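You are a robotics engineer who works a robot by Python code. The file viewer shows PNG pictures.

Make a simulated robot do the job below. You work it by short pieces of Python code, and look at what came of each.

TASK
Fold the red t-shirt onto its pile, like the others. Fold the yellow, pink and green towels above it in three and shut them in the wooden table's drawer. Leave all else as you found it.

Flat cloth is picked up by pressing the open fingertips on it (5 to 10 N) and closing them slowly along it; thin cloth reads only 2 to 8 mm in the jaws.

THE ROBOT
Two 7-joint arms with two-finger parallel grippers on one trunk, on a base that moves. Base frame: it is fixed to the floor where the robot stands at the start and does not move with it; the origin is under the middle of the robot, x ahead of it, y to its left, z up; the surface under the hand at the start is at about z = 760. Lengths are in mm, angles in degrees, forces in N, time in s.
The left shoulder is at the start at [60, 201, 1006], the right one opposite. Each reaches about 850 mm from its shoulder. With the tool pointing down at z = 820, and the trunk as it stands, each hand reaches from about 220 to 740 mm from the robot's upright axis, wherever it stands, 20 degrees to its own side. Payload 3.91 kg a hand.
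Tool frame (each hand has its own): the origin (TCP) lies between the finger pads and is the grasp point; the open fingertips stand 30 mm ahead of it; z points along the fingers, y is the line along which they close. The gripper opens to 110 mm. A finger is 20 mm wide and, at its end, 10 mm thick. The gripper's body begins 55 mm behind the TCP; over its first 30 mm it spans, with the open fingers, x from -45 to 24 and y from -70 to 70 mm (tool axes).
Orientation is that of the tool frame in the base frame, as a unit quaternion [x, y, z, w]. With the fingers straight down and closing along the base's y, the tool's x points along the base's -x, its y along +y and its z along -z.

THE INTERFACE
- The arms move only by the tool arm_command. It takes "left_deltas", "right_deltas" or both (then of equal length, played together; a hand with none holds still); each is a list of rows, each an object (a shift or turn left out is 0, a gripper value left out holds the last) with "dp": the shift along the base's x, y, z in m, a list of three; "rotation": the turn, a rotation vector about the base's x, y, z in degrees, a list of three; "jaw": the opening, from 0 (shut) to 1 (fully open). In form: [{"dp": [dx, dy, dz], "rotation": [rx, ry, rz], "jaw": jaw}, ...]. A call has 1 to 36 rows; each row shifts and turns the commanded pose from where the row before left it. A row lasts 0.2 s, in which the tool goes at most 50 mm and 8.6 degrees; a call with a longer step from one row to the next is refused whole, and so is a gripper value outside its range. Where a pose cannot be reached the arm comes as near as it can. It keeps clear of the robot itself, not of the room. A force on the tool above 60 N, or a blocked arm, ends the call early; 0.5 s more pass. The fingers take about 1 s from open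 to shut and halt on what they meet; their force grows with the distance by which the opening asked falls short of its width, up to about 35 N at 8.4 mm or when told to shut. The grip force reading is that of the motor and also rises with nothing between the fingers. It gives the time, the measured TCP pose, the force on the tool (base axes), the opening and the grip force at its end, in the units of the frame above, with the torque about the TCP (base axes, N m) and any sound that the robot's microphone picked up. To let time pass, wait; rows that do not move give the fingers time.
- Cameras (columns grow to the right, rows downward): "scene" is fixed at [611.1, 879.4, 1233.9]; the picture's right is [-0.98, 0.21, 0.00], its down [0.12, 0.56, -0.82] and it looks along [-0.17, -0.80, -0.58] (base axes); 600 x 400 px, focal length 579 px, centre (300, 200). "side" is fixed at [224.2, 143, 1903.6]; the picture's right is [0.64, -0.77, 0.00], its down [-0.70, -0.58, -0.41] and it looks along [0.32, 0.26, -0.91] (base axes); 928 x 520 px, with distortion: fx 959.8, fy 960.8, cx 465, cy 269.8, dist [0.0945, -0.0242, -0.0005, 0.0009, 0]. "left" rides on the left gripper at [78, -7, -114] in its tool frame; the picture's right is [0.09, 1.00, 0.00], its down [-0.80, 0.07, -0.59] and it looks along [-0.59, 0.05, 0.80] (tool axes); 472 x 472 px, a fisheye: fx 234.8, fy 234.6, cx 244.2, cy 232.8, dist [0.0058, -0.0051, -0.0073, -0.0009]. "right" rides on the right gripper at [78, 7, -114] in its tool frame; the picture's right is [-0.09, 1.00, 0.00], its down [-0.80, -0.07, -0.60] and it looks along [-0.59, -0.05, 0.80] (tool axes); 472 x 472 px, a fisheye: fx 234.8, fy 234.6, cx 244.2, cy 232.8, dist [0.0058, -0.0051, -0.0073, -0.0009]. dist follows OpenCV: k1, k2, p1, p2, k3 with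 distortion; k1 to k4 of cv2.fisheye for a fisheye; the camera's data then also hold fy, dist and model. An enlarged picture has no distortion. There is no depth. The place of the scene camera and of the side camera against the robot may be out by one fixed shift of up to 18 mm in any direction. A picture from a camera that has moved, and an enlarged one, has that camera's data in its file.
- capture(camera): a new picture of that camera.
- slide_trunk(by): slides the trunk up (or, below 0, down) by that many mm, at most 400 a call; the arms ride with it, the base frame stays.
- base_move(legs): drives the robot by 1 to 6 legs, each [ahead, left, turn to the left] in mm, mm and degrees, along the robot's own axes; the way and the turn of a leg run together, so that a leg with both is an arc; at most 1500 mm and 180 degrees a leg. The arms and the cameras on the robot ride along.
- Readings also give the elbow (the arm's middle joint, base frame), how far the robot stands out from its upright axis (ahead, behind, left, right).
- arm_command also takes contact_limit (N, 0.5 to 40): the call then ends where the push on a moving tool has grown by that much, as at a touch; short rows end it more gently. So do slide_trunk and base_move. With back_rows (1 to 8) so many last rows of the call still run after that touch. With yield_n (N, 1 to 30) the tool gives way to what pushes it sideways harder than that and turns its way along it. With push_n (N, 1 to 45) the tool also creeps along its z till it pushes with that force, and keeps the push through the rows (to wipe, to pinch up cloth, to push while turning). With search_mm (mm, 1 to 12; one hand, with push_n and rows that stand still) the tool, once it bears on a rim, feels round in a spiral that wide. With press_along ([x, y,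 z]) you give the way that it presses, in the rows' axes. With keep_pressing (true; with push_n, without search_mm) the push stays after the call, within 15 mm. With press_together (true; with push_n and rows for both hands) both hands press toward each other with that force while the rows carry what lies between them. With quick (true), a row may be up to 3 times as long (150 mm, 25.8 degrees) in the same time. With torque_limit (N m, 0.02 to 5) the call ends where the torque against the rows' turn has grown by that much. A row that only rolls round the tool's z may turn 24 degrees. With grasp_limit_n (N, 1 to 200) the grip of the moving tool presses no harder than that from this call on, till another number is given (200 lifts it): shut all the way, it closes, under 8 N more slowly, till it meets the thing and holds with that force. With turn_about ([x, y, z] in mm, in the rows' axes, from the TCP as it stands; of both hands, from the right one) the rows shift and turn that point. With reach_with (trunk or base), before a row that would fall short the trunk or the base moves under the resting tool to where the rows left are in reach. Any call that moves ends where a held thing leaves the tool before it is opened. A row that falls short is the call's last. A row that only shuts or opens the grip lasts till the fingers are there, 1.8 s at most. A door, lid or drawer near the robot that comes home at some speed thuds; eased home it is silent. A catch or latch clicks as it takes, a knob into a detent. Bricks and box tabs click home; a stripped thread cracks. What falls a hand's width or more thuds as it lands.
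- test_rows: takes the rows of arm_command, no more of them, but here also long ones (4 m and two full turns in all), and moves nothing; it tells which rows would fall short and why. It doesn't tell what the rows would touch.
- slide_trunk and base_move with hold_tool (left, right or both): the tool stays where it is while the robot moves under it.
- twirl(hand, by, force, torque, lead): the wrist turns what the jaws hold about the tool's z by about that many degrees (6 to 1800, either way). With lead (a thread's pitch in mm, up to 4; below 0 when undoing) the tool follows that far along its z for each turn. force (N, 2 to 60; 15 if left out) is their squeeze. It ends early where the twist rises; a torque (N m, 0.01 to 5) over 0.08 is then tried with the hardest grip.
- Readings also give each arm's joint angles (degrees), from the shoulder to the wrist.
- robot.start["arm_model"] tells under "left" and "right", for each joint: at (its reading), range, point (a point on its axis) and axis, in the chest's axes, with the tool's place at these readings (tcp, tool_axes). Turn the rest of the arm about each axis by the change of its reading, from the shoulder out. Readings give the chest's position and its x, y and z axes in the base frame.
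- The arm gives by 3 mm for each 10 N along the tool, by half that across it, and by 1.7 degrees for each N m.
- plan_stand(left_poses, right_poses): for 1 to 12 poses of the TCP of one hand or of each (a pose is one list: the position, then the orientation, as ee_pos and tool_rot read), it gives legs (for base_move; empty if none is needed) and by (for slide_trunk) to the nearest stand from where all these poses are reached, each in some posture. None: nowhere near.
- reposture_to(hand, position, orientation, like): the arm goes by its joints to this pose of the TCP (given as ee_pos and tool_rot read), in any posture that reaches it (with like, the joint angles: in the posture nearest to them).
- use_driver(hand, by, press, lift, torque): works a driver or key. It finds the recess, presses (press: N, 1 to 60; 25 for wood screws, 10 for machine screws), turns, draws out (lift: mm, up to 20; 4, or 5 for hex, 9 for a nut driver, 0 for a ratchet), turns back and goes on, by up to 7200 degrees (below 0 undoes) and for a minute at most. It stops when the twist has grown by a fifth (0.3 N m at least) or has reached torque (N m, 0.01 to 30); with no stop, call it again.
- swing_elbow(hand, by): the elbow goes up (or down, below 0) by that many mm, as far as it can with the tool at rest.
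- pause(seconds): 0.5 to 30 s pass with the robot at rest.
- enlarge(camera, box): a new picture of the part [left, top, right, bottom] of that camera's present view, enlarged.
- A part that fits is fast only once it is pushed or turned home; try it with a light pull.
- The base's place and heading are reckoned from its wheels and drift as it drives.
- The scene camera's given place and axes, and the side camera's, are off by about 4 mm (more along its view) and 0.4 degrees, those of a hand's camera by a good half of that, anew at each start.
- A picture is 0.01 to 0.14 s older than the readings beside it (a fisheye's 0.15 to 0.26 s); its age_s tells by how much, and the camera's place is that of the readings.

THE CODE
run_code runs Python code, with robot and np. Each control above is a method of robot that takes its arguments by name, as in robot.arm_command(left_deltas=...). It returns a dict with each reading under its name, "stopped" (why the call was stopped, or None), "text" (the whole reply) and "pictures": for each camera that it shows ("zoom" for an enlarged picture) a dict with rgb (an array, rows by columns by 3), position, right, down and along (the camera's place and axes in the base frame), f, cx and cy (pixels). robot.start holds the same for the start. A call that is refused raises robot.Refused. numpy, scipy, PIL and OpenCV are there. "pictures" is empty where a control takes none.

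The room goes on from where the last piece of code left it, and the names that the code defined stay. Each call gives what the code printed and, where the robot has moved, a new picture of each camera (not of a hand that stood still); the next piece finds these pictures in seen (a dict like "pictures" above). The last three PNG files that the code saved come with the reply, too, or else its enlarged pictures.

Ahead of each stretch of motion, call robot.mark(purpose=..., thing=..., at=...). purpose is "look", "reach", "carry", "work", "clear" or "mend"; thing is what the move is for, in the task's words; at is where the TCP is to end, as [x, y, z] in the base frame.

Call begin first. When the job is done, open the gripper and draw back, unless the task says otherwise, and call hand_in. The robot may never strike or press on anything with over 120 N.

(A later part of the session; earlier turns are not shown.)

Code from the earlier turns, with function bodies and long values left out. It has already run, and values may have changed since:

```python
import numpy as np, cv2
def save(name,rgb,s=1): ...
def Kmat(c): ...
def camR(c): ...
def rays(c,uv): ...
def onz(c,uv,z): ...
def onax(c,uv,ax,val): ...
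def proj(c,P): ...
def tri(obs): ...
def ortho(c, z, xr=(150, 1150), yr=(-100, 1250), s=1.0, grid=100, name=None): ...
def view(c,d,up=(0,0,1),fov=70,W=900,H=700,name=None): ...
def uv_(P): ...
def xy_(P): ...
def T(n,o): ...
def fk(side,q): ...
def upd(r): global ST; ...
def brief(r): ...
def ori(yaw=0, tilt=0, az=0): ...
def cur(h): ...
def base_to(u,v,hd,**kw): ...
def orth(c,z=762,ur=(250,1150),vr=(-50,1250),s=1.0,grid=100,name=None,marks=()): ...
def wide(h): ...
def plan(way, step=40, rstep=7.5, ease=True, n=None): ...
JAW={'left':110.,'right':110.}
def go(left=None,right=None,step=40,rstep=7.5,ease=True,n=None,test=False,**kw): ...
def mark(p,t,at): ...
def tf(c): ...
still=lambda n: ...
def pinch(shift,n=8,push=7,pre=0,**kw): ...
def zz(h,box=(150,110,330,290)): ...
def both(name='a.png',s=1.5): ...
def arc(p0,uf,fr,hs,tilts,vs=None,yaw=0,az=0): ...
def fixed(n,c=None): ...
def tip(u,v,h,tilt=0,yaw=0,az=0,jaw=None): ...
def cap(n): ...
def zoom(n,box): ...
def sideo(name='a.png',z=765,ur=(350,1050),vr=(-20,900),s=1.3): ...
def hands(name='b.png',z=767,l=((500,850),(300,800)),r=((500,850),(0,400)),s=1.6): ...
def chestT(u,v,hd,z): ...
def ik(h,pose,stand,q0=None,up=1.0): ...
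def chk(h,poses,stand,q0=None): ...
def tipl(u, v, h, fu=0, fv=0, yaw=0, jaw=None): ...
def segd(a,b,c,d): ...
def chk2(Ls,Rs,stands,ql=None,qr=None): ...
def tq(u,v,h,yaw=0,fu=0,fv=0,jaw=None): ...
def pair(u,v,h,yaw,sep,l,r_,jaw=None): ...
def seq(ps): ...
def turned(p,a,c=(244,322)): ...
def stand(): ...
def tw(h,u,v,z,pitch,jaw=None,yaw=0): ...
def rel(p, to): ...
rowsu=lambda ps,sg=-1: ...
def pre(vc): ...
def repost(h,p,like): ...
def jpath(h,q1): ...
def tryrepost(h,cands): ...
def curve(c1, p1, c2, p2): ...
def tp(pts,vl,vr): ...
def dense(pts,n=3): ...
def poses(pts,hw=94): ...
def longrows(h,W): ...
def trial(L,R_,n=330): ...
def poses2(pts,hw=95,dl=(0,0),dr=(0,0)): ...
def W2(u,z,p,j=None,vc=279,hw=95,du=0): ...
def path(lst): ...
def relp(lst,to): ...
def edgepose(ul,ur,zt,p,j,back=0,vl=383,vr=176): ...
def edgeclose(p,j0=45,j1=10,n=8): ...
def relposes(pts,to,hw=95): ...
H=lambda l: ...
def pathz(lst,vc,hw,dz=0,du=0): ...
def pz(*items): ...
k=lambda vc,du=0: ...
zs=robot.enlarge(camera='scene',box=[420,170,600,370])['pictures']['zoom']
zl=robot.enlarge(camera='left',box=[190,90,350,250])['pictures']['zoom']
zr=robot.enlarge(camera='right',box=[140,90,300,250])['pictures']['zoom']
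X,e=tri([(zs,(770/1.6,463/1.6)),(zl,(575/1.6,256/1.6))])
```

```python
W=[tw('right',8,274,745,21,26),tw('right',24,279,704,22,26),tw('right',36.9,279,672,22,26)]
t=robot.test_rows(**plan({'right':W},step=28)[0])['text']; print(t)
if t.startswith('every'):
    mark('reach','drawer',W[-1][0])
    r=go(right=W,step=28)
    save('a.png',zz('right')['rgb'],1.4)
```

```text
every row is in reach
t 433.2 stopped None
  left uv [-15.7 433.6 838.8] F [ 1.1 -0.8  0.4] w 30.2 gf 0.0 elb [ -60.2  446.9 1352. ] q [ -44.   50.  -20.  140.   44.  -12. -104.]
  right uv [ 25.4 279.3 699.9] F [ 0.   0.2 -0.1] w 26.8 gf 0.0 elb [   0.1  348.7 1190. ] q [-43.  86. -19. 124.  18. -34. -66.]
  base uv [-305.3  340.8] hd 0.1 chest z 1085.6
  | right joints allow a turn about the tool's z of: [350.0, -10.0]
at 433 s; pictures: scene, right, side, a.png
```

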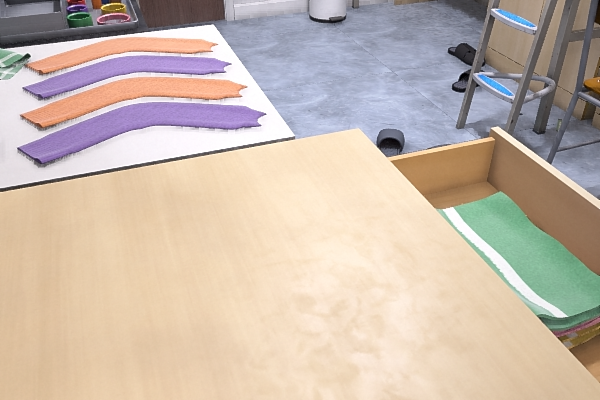

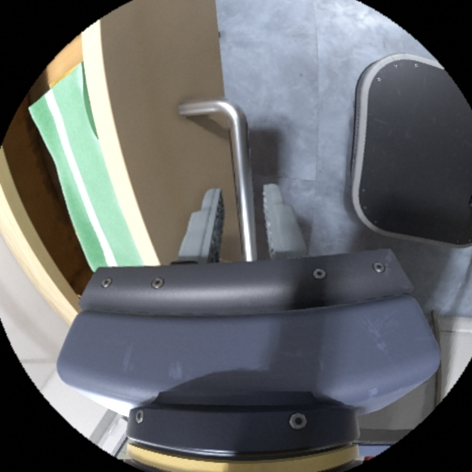

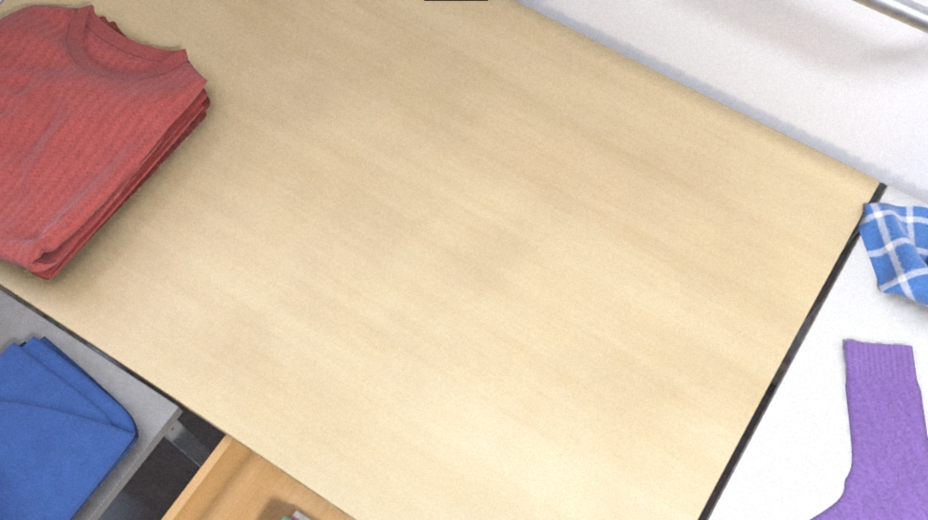

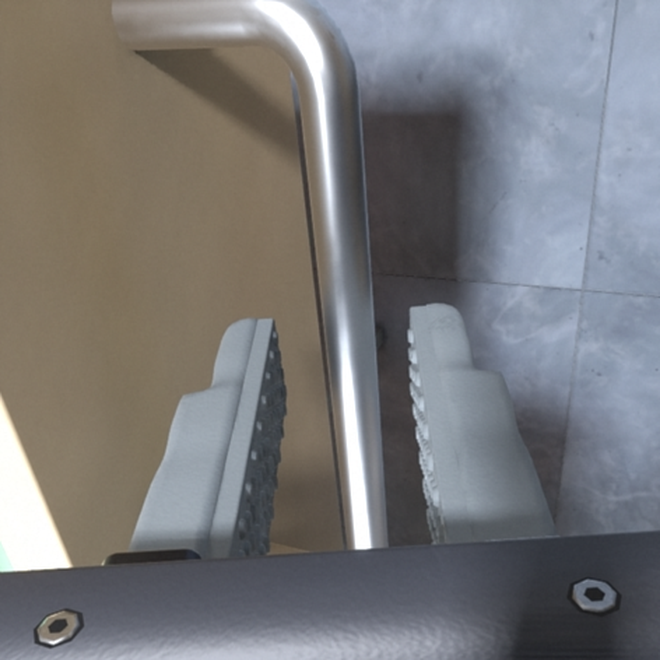

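```python
mark('work','drawer',(295,279,700))
r=robot.arm_command(right_deltas=[{'dp':[0,0,0],'jaw':0.}],grasp_limit_n=200); JAW['right']=0.; brief(r)
if not r['stopped'] and 5<r['right_grip_width']<12:
    p0,R0=cur('right')
    W=[(p0+np.array([243,0,0]),R0,None)]
    r=go(right=W,step=17)
```

```text
t 434.0 stopped None
  left uv [-15.7 433.5 838.8] F [ 1.  -0.8  0.3] w 30.2 gf 0.1 elb [ -60.2  446.9 1352. ] q [ -44.   50.  -20.  140.   44.  -12. -104.]
  right uv [ 25.4 278.4 699.3] F [-0.3 -1.3  0.2] w 9.6 gf 35.4 elb [   1.1  348.5 1189. ] q [-43.  86. -20. 124.  17. -34. -66.]
  base uv [-305.3  340.8] hd 0.1 chest z 1085.5
  | right joints allow a turn about the tool's z of: [350.0, -10.0]
t 437.7 stopped None
  left uv [-16.  433.2 838.9] F [ 0.9 -0.9  0.5] w 30.2 gf 0.1 elb [ -60.2  446.9 1352. ] q [ -44.   50.  -20.  140.   44.  -12. -104.]
  right uv [261.6 276.5 699.3] F [-15.4  -6.9   5.1] w 9.6 gf 35.0 elb [  54.   271.4 1173. ] q [-27.  84. -27.  81.   5.   5. -72.]
  base uv [-305.3  340.8] hd 0.1 chest z 1085.6
  | right joints allow a turn about the tool's z of: [300.0, -170.0]
at 438 s; pictures: scene, right, side
```

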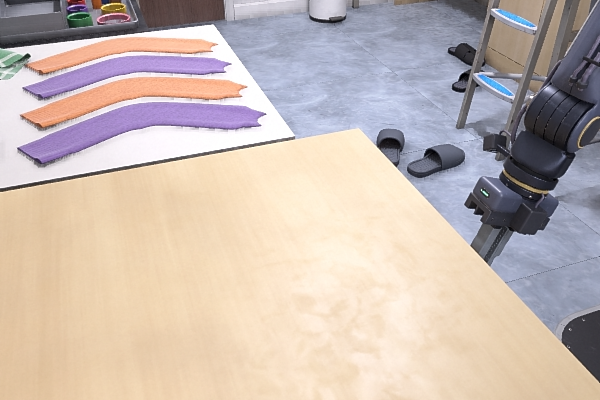

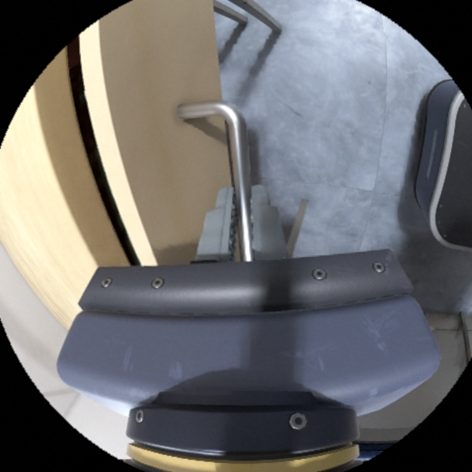

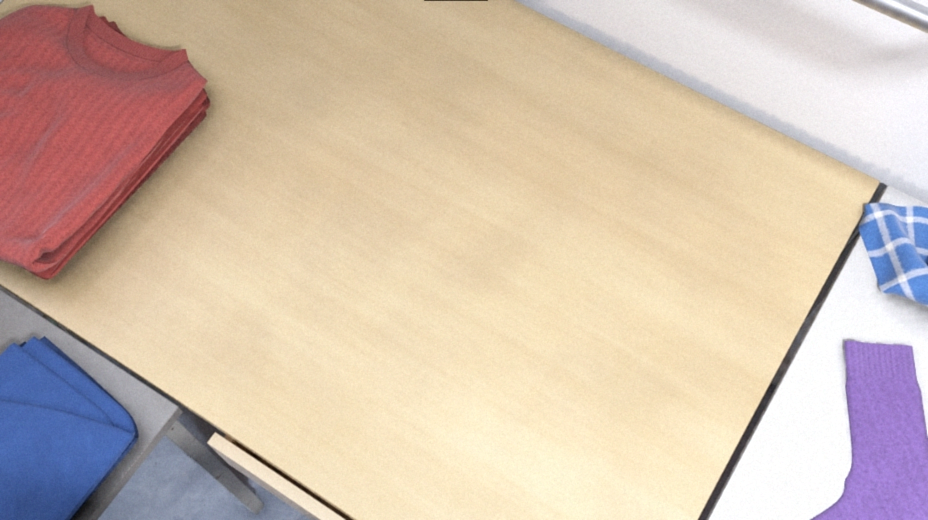

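```python
d=xy_(np.array([4.0,-0.12,0]))/1000
rows=[{'dp':[float(a) for a in d]} for i in range(12)]
r=brief(robot.arm_command(right_deltas=rows,contact_limit=12))
print(r['text'][-600:])
```

```text
t 440.4 stopped stopped in row 11 (right hand): the force on the tool changed by as much as was asked; the commanded pose now lies on the row's line, as far along as the tool got
  left uv [-15.2 433.4 838.9] F [ 0.8 -0.7  0.7] w 30.2 gf 0.0 elb [ -60.2  446.9 1352. ] q [ -44.   50.  -20.  140.   44.  -12. -104.]
  right uv [294.3 276.3 699.3] F [-3.9 -2.4  2.2] w 9.6 gf 35.1 elb [  62.6  260.3 1160. ] q [-24.  85. -27.  73.   3.  12. -72.]
  base uv [-304.9  340.8] hd 0.1 chest z 1085.5
  | right joints allow a turn about the tool's z of: [230.0, -150.0] / heard: thud / stopped in row 11 (right hand): the force on the tool changed by as much as was asked; the commanded pose now lies on the row's line, as far along as the tool got
35.1
right_joint angles: [-24.1, 85.0, -26.9, 72.6, 3.3, 11.9, -72.5]
right_elbow: [30.0, 266.0, 1160.0]
right joints allow a turn about the tool's z of: [230.0, -150.0]
trunk travel left (down, up): [-530.0, 60.0]
robot x, y, heading: [-344.7, 300.5, 7.2]
stands out: [630.0, 290.0, 300.0, 290.0]
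chest position: [-342.8, 301.6, 1085.5]
chest axes: [[0.992, 0.1261, -0.0017], [-0.1261, 0.992, 0.0001], [0.0016, 0.0002, 1.0]]
heard: thud
stopped in row 11 (right hand): the force on the tool changed by as much as was asked; the commanded pose now lies on the row's line, as far along as the tool got
at 440 s; pictures: scene, right, side
```

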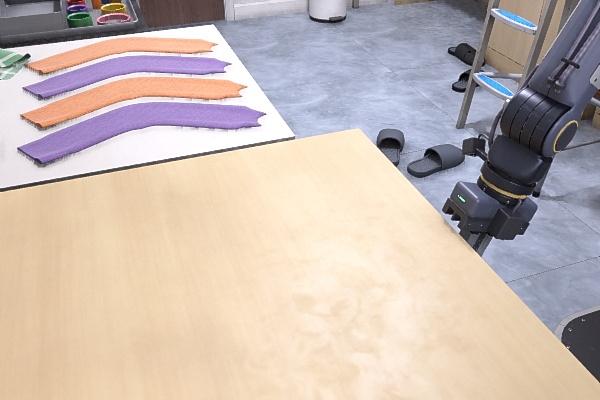

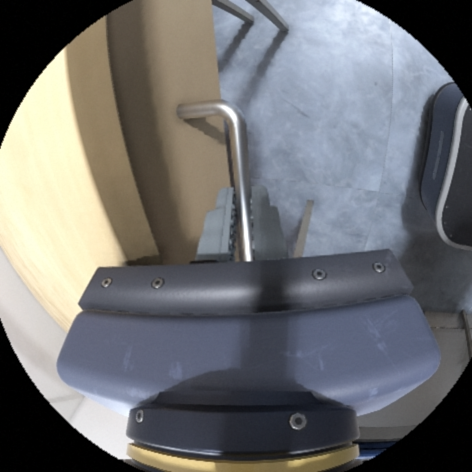

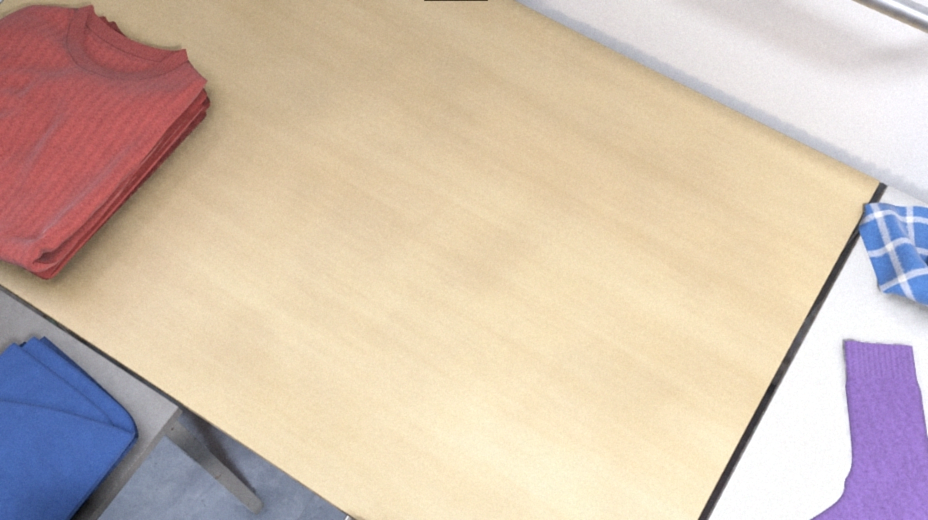

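```python
p0,R0=cur('right'); tp=p0+30*uv_(R0.apply([0,0,1.])); print(tp)
W=[tw('right',tp[0]-13,tp[1],tp[2]+32,22,26),tw('right',tp[0]-42,tp[1]-5,tp[2]+85,21,34),tw('right',130,235,830,14,80)]
pl,Rl=cur('left')
WL=[(pl,Rl,30),(pl,Rl,40),(pl,Rl,80)]
JAW['right']=26.
print(robot.test_rows(**plan({'left':WL,'right':W},step=32)[0])['text'])
mark('clear','drawer',W[-1][0])
r=robot.arm_command(right_deltas=[{'dp':[0,0,0],'jaw':26/110}]); brief(r)
if r['right_grip_width']>20:
    r=go(WL,W,step=32)
```

```text
[304.4 276.1 671.1]
every row is in reach
t 441.6 stopped None
  left uv [-15.8 433.5 839. ] F [ 0.9 -0.7  0.6] w 30.2 gf 0.2 elb [ -61.2  447.  1352. ] q [ -44.   50.  -20.  140.   44.  -12. -104.]
  right uv [293.9 277.1 699.6] F [-0.2 -0.3  0.1] w 25.6 gf 0.1 elb [  62.6  260.3 1161. ] q [-24.  85. -27.  73.   3.  12. -72.]
  base uv [-305.4  340.8] hd 0.1 chest z 1085.6
  | right joints allow a turn about the tool's z of: [230.0, -150.0]
t 446.9 stopped None
  left uv [-15.8 432.3 839.3] F [ 1.  -0.7  0.6] w 79.6 gf 0.0 elb [ -62.3  446.1 1352. ] q [ -45.   50.  -20.  140.   44.  -12. -104.]
  right uv [125.3 224.1 856.8] F [-0.1  0.1  0.2] w 79.6 gf 0.1 elb [ -21.2   -0.4 1296. ] q [  15.   43.   18.  119.  -54.   14. -142.]
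  base uv [-305.3  340.8] hd 0.1 chest z 1085.4
  | left joints allow a turn about the tool's z of: [200.0, -320.0] / right joints allow a turn about the tool's z of: [360.0, -40.0]
at 447 s; pictures: scene, right, left, side
```

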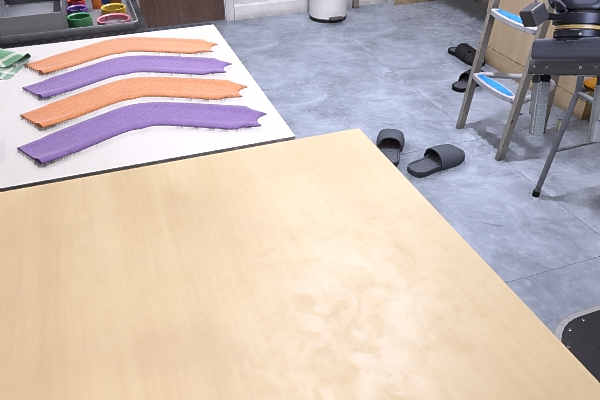

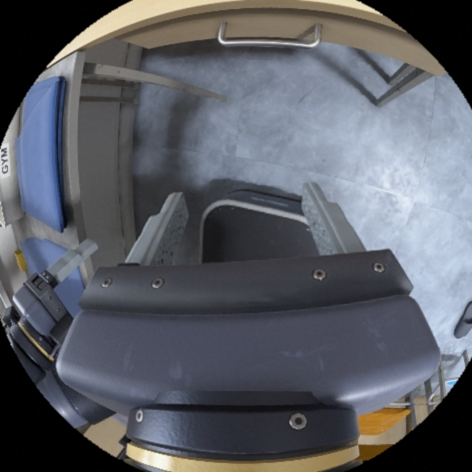

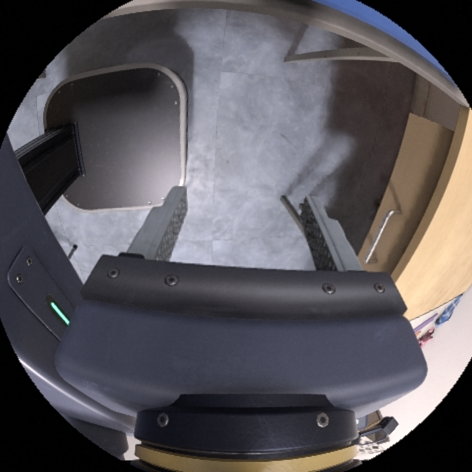

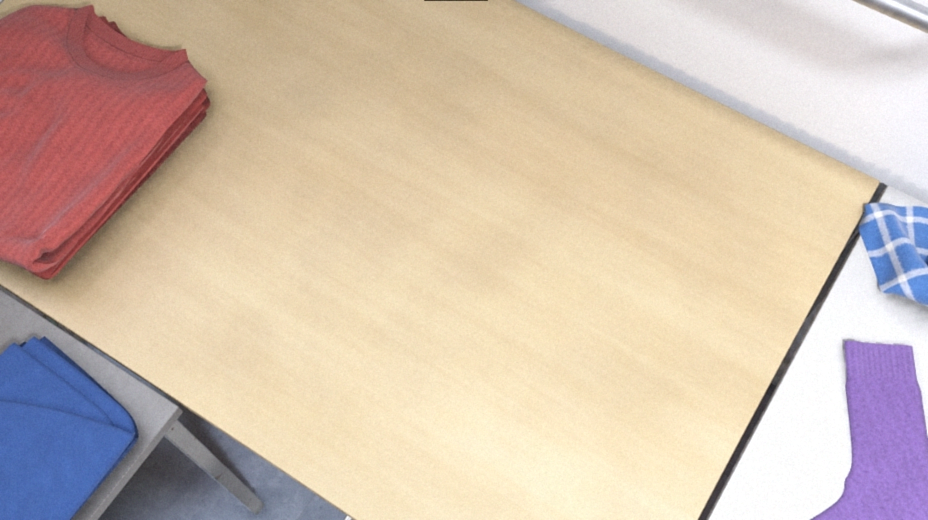

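```python
print(r['text'])
p1,R1=cur('right'); print(p1, uv_(R1.apply([0,0,1.])), uv_(R1.apply([0,1.,0])))
for w in W: print(w[0],uv_(w[1].apply([0,0,1.])),uv_(w[1].apply([0,1.,0])),w[2])
save('a.png',np.vstack([np.hstack([robot.start['pictures']['scene']['rgb'],cap('scene')['rgb']])]),1.3)
save('b.png',np.vstack([robot.start['pictures']['side']['rgb'],cap('side')['rgb']]),1.1)
z1=robot.enlarge(camera='right',box=[100,0,400,130])['pictures']['zoom']['rgb']
z2=robot.enlarge(camera='left',box=[330,90,472,290])['pictures']['zoom']['rgb']
save('c.png',np.hstack([z1,z2]),1.6)
```

```text
clock: 446.9
left_ee_pos: [-69.1, 427.0, 839.3]
left_tool_rot: [0.657, 0.747, 0.078, 0.065]
left_contact_force: [1.0, -0.7, 0.6]
left_torque: [0.11, 0.13, 0.05]
left_grip_width: 79.6
left_finger_force: 0.0
left_joint angles: [-45.0, 50.1, -20.1, 140.4, 44.4, -11.6, -104.0]
left_elbow: [-117.0, 435.0, 1352.0]
right_ee_pos: [96.6, 237.9, 856.8]
right_tool_rot: [0.969, 0.143, 0.102, -0.175]
right_contact_force: [-0.1, 0.1, 0.2]
right_torque: [0.0, 0.0, 0.0]
right_grip_width: 79.6
right_finger_force: 0.1
right_joint angles: [15.1, 43.2, 17.9, 118.8, -54.3, 13.5, -142.1]
right_elbow: [-21.0, -3.0, 1296.0]
left joints allow a turn about the tool's z of: [200.0, -320.0]
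right joints allow a turn about the tool's z of: [360.0, -40.0]
trunk travel left (down, up): [-530.0, 60.0]
robot x, y, heading: [-345.1, 300.4, 7.2]
stands out: [500.0, 290.0, 300.0, 420.0]
chest position: [-343.0, 300.9, 1085.4]
chest axes: [[0.992, 0.1258, -0.0018], [-0.1258, 0.9921, 0.0006], [0.0018, -0.0004, 1.0]]
[125.3 224.1 856.8] [ 0.2  0.3 -0.9] [ 0.2 -0.9 -0.3]
[281.8 266.1 729.6] [ 0.3  0.3 -0.9] [ 0.2 -0.9 -0.3] 26
[253.3 261.1 782.8] [ 0.3  0.3 -0.9] [ 0.2 -0.9 -0.3] 34
[124.2 224.9 857.7] [ 0.2  0.3 -0.9] [ 0.2 -0.9 -0.3] 80
at 447 s; pictures: a.png, b.png, c.png
```

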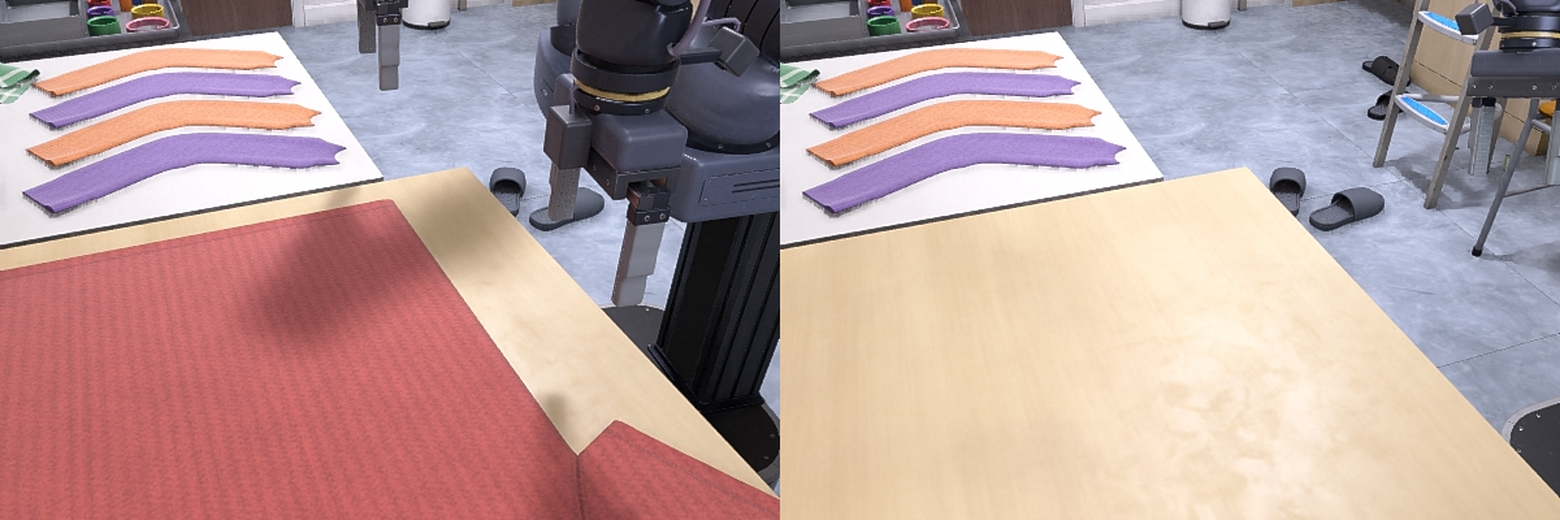

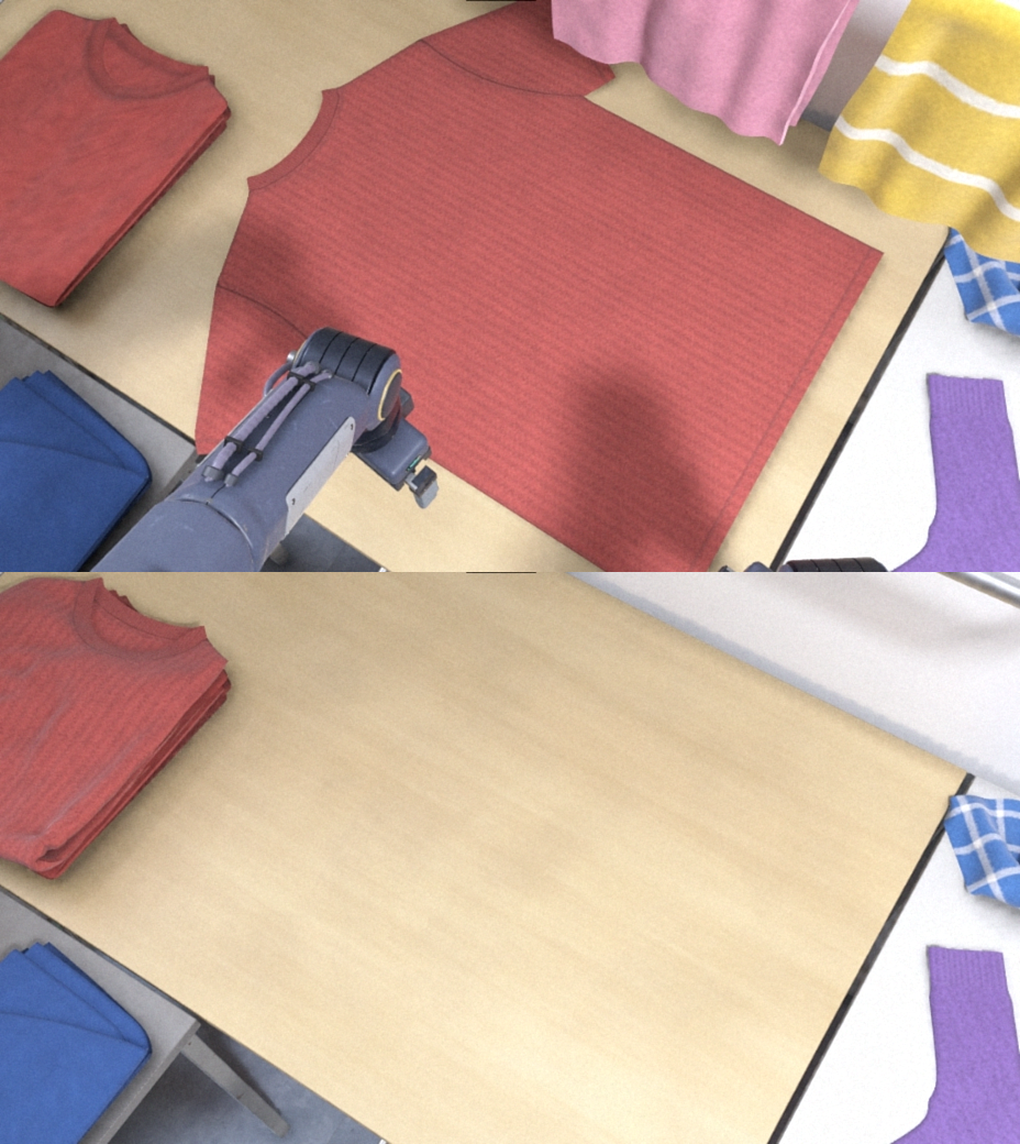

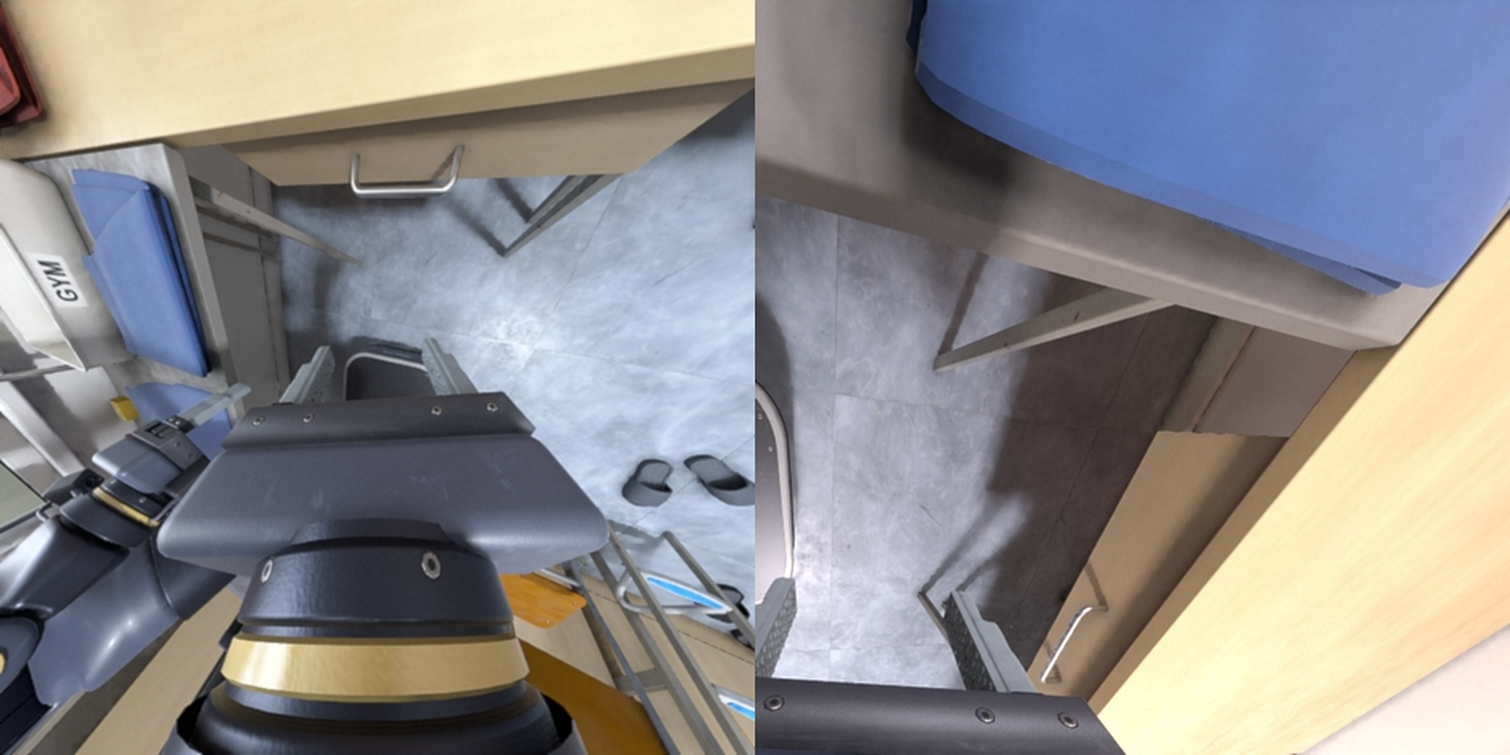

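```python
a=robot.start['pictures']['side']['rgb'][495:520,320:380]; b=cap('side')['rgb'][495:520,320:380]
up=lambda x:cv2.resize(np.ascontiguousarray(x).astype(np.uint8),None,fx=14,fy=14,interpolation=cv2.INTER_CUBIC)
save('a.png',np.vstack([up(a),up(b)]),1)
zr=robot.enlarge(camera='right',box=[200,10,340,70])['pictures']['zoom']
zl=robot.enlarge(camera='left',box=[350,195,420,275])['pictures']['zoom']
A=orth(zr,z=684,ur=(270,360),vr=(190,370),s=4,grid=10)
B=orth(zl,z=684,ur=(270,360),vr=(190,370),s=4,grid=10)
C=orth(cap('right'),z=760,ur=(270,360),vr=(190,370),s=4,grid=10)
D=orth(cap('left'),z=760,ur=(270,360),vr=(190,370),s=4,grid=10)
save('b.png',np.vstack([np.hstack([A,B]),np.hstack([C,D])]),1)
```

```text
at 447 s; pictures: a.png, b.png
```

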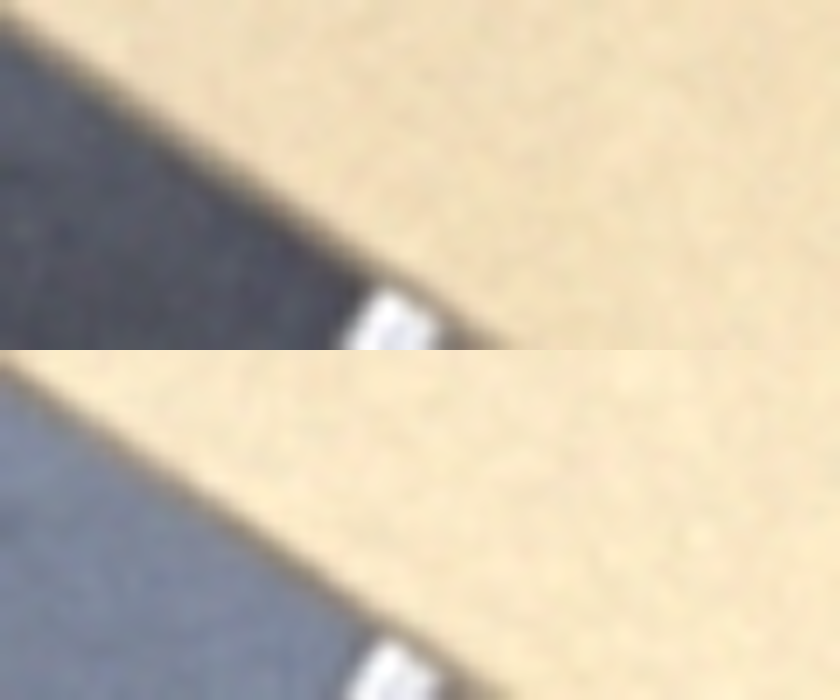

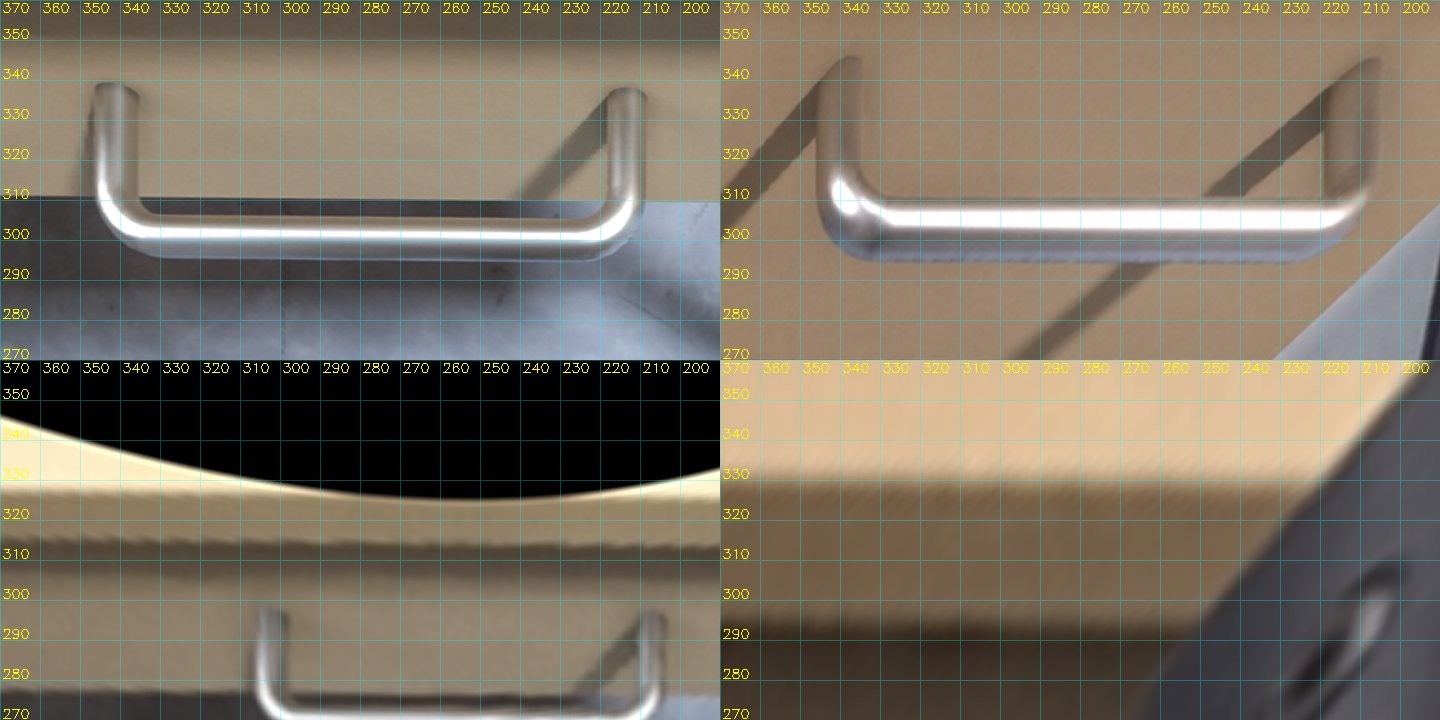

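```python
z=robot.enlarge(camera='side',box=[0,0,300,300])['pictures']['zoom']['rgb']; save('a.png',z,1.3)
```

```text
at 447 s; pictures: a.png
```

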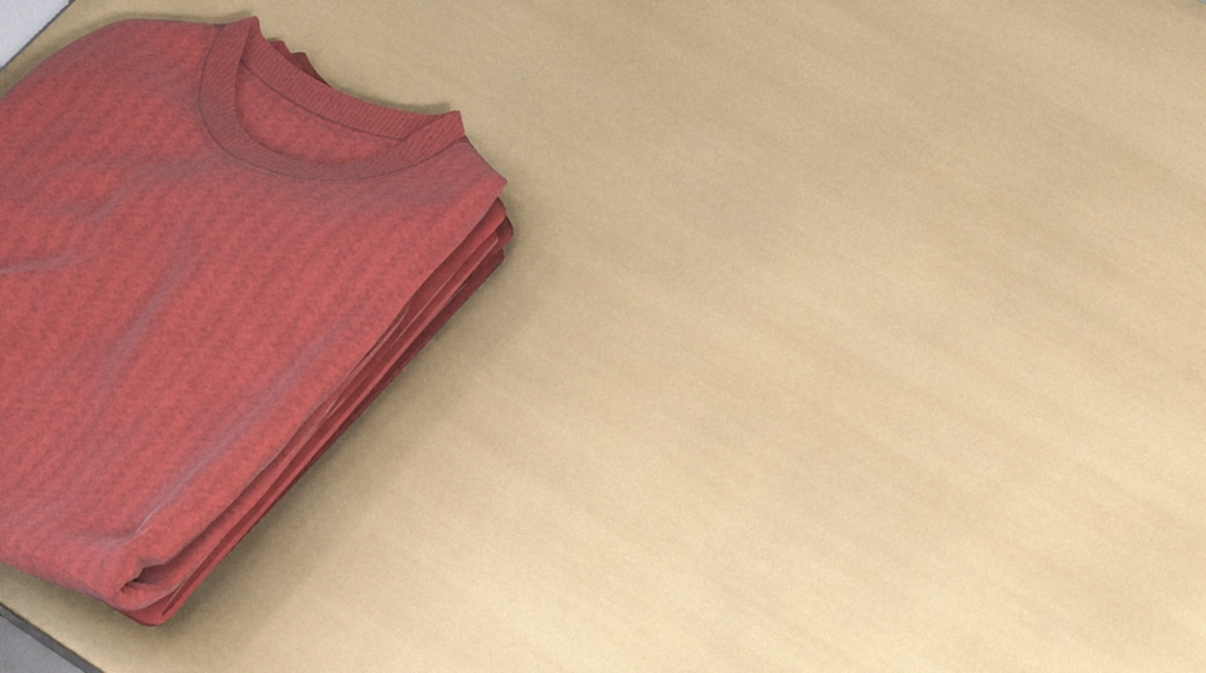

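Request:
hand_in()

```text
Handed in.
```

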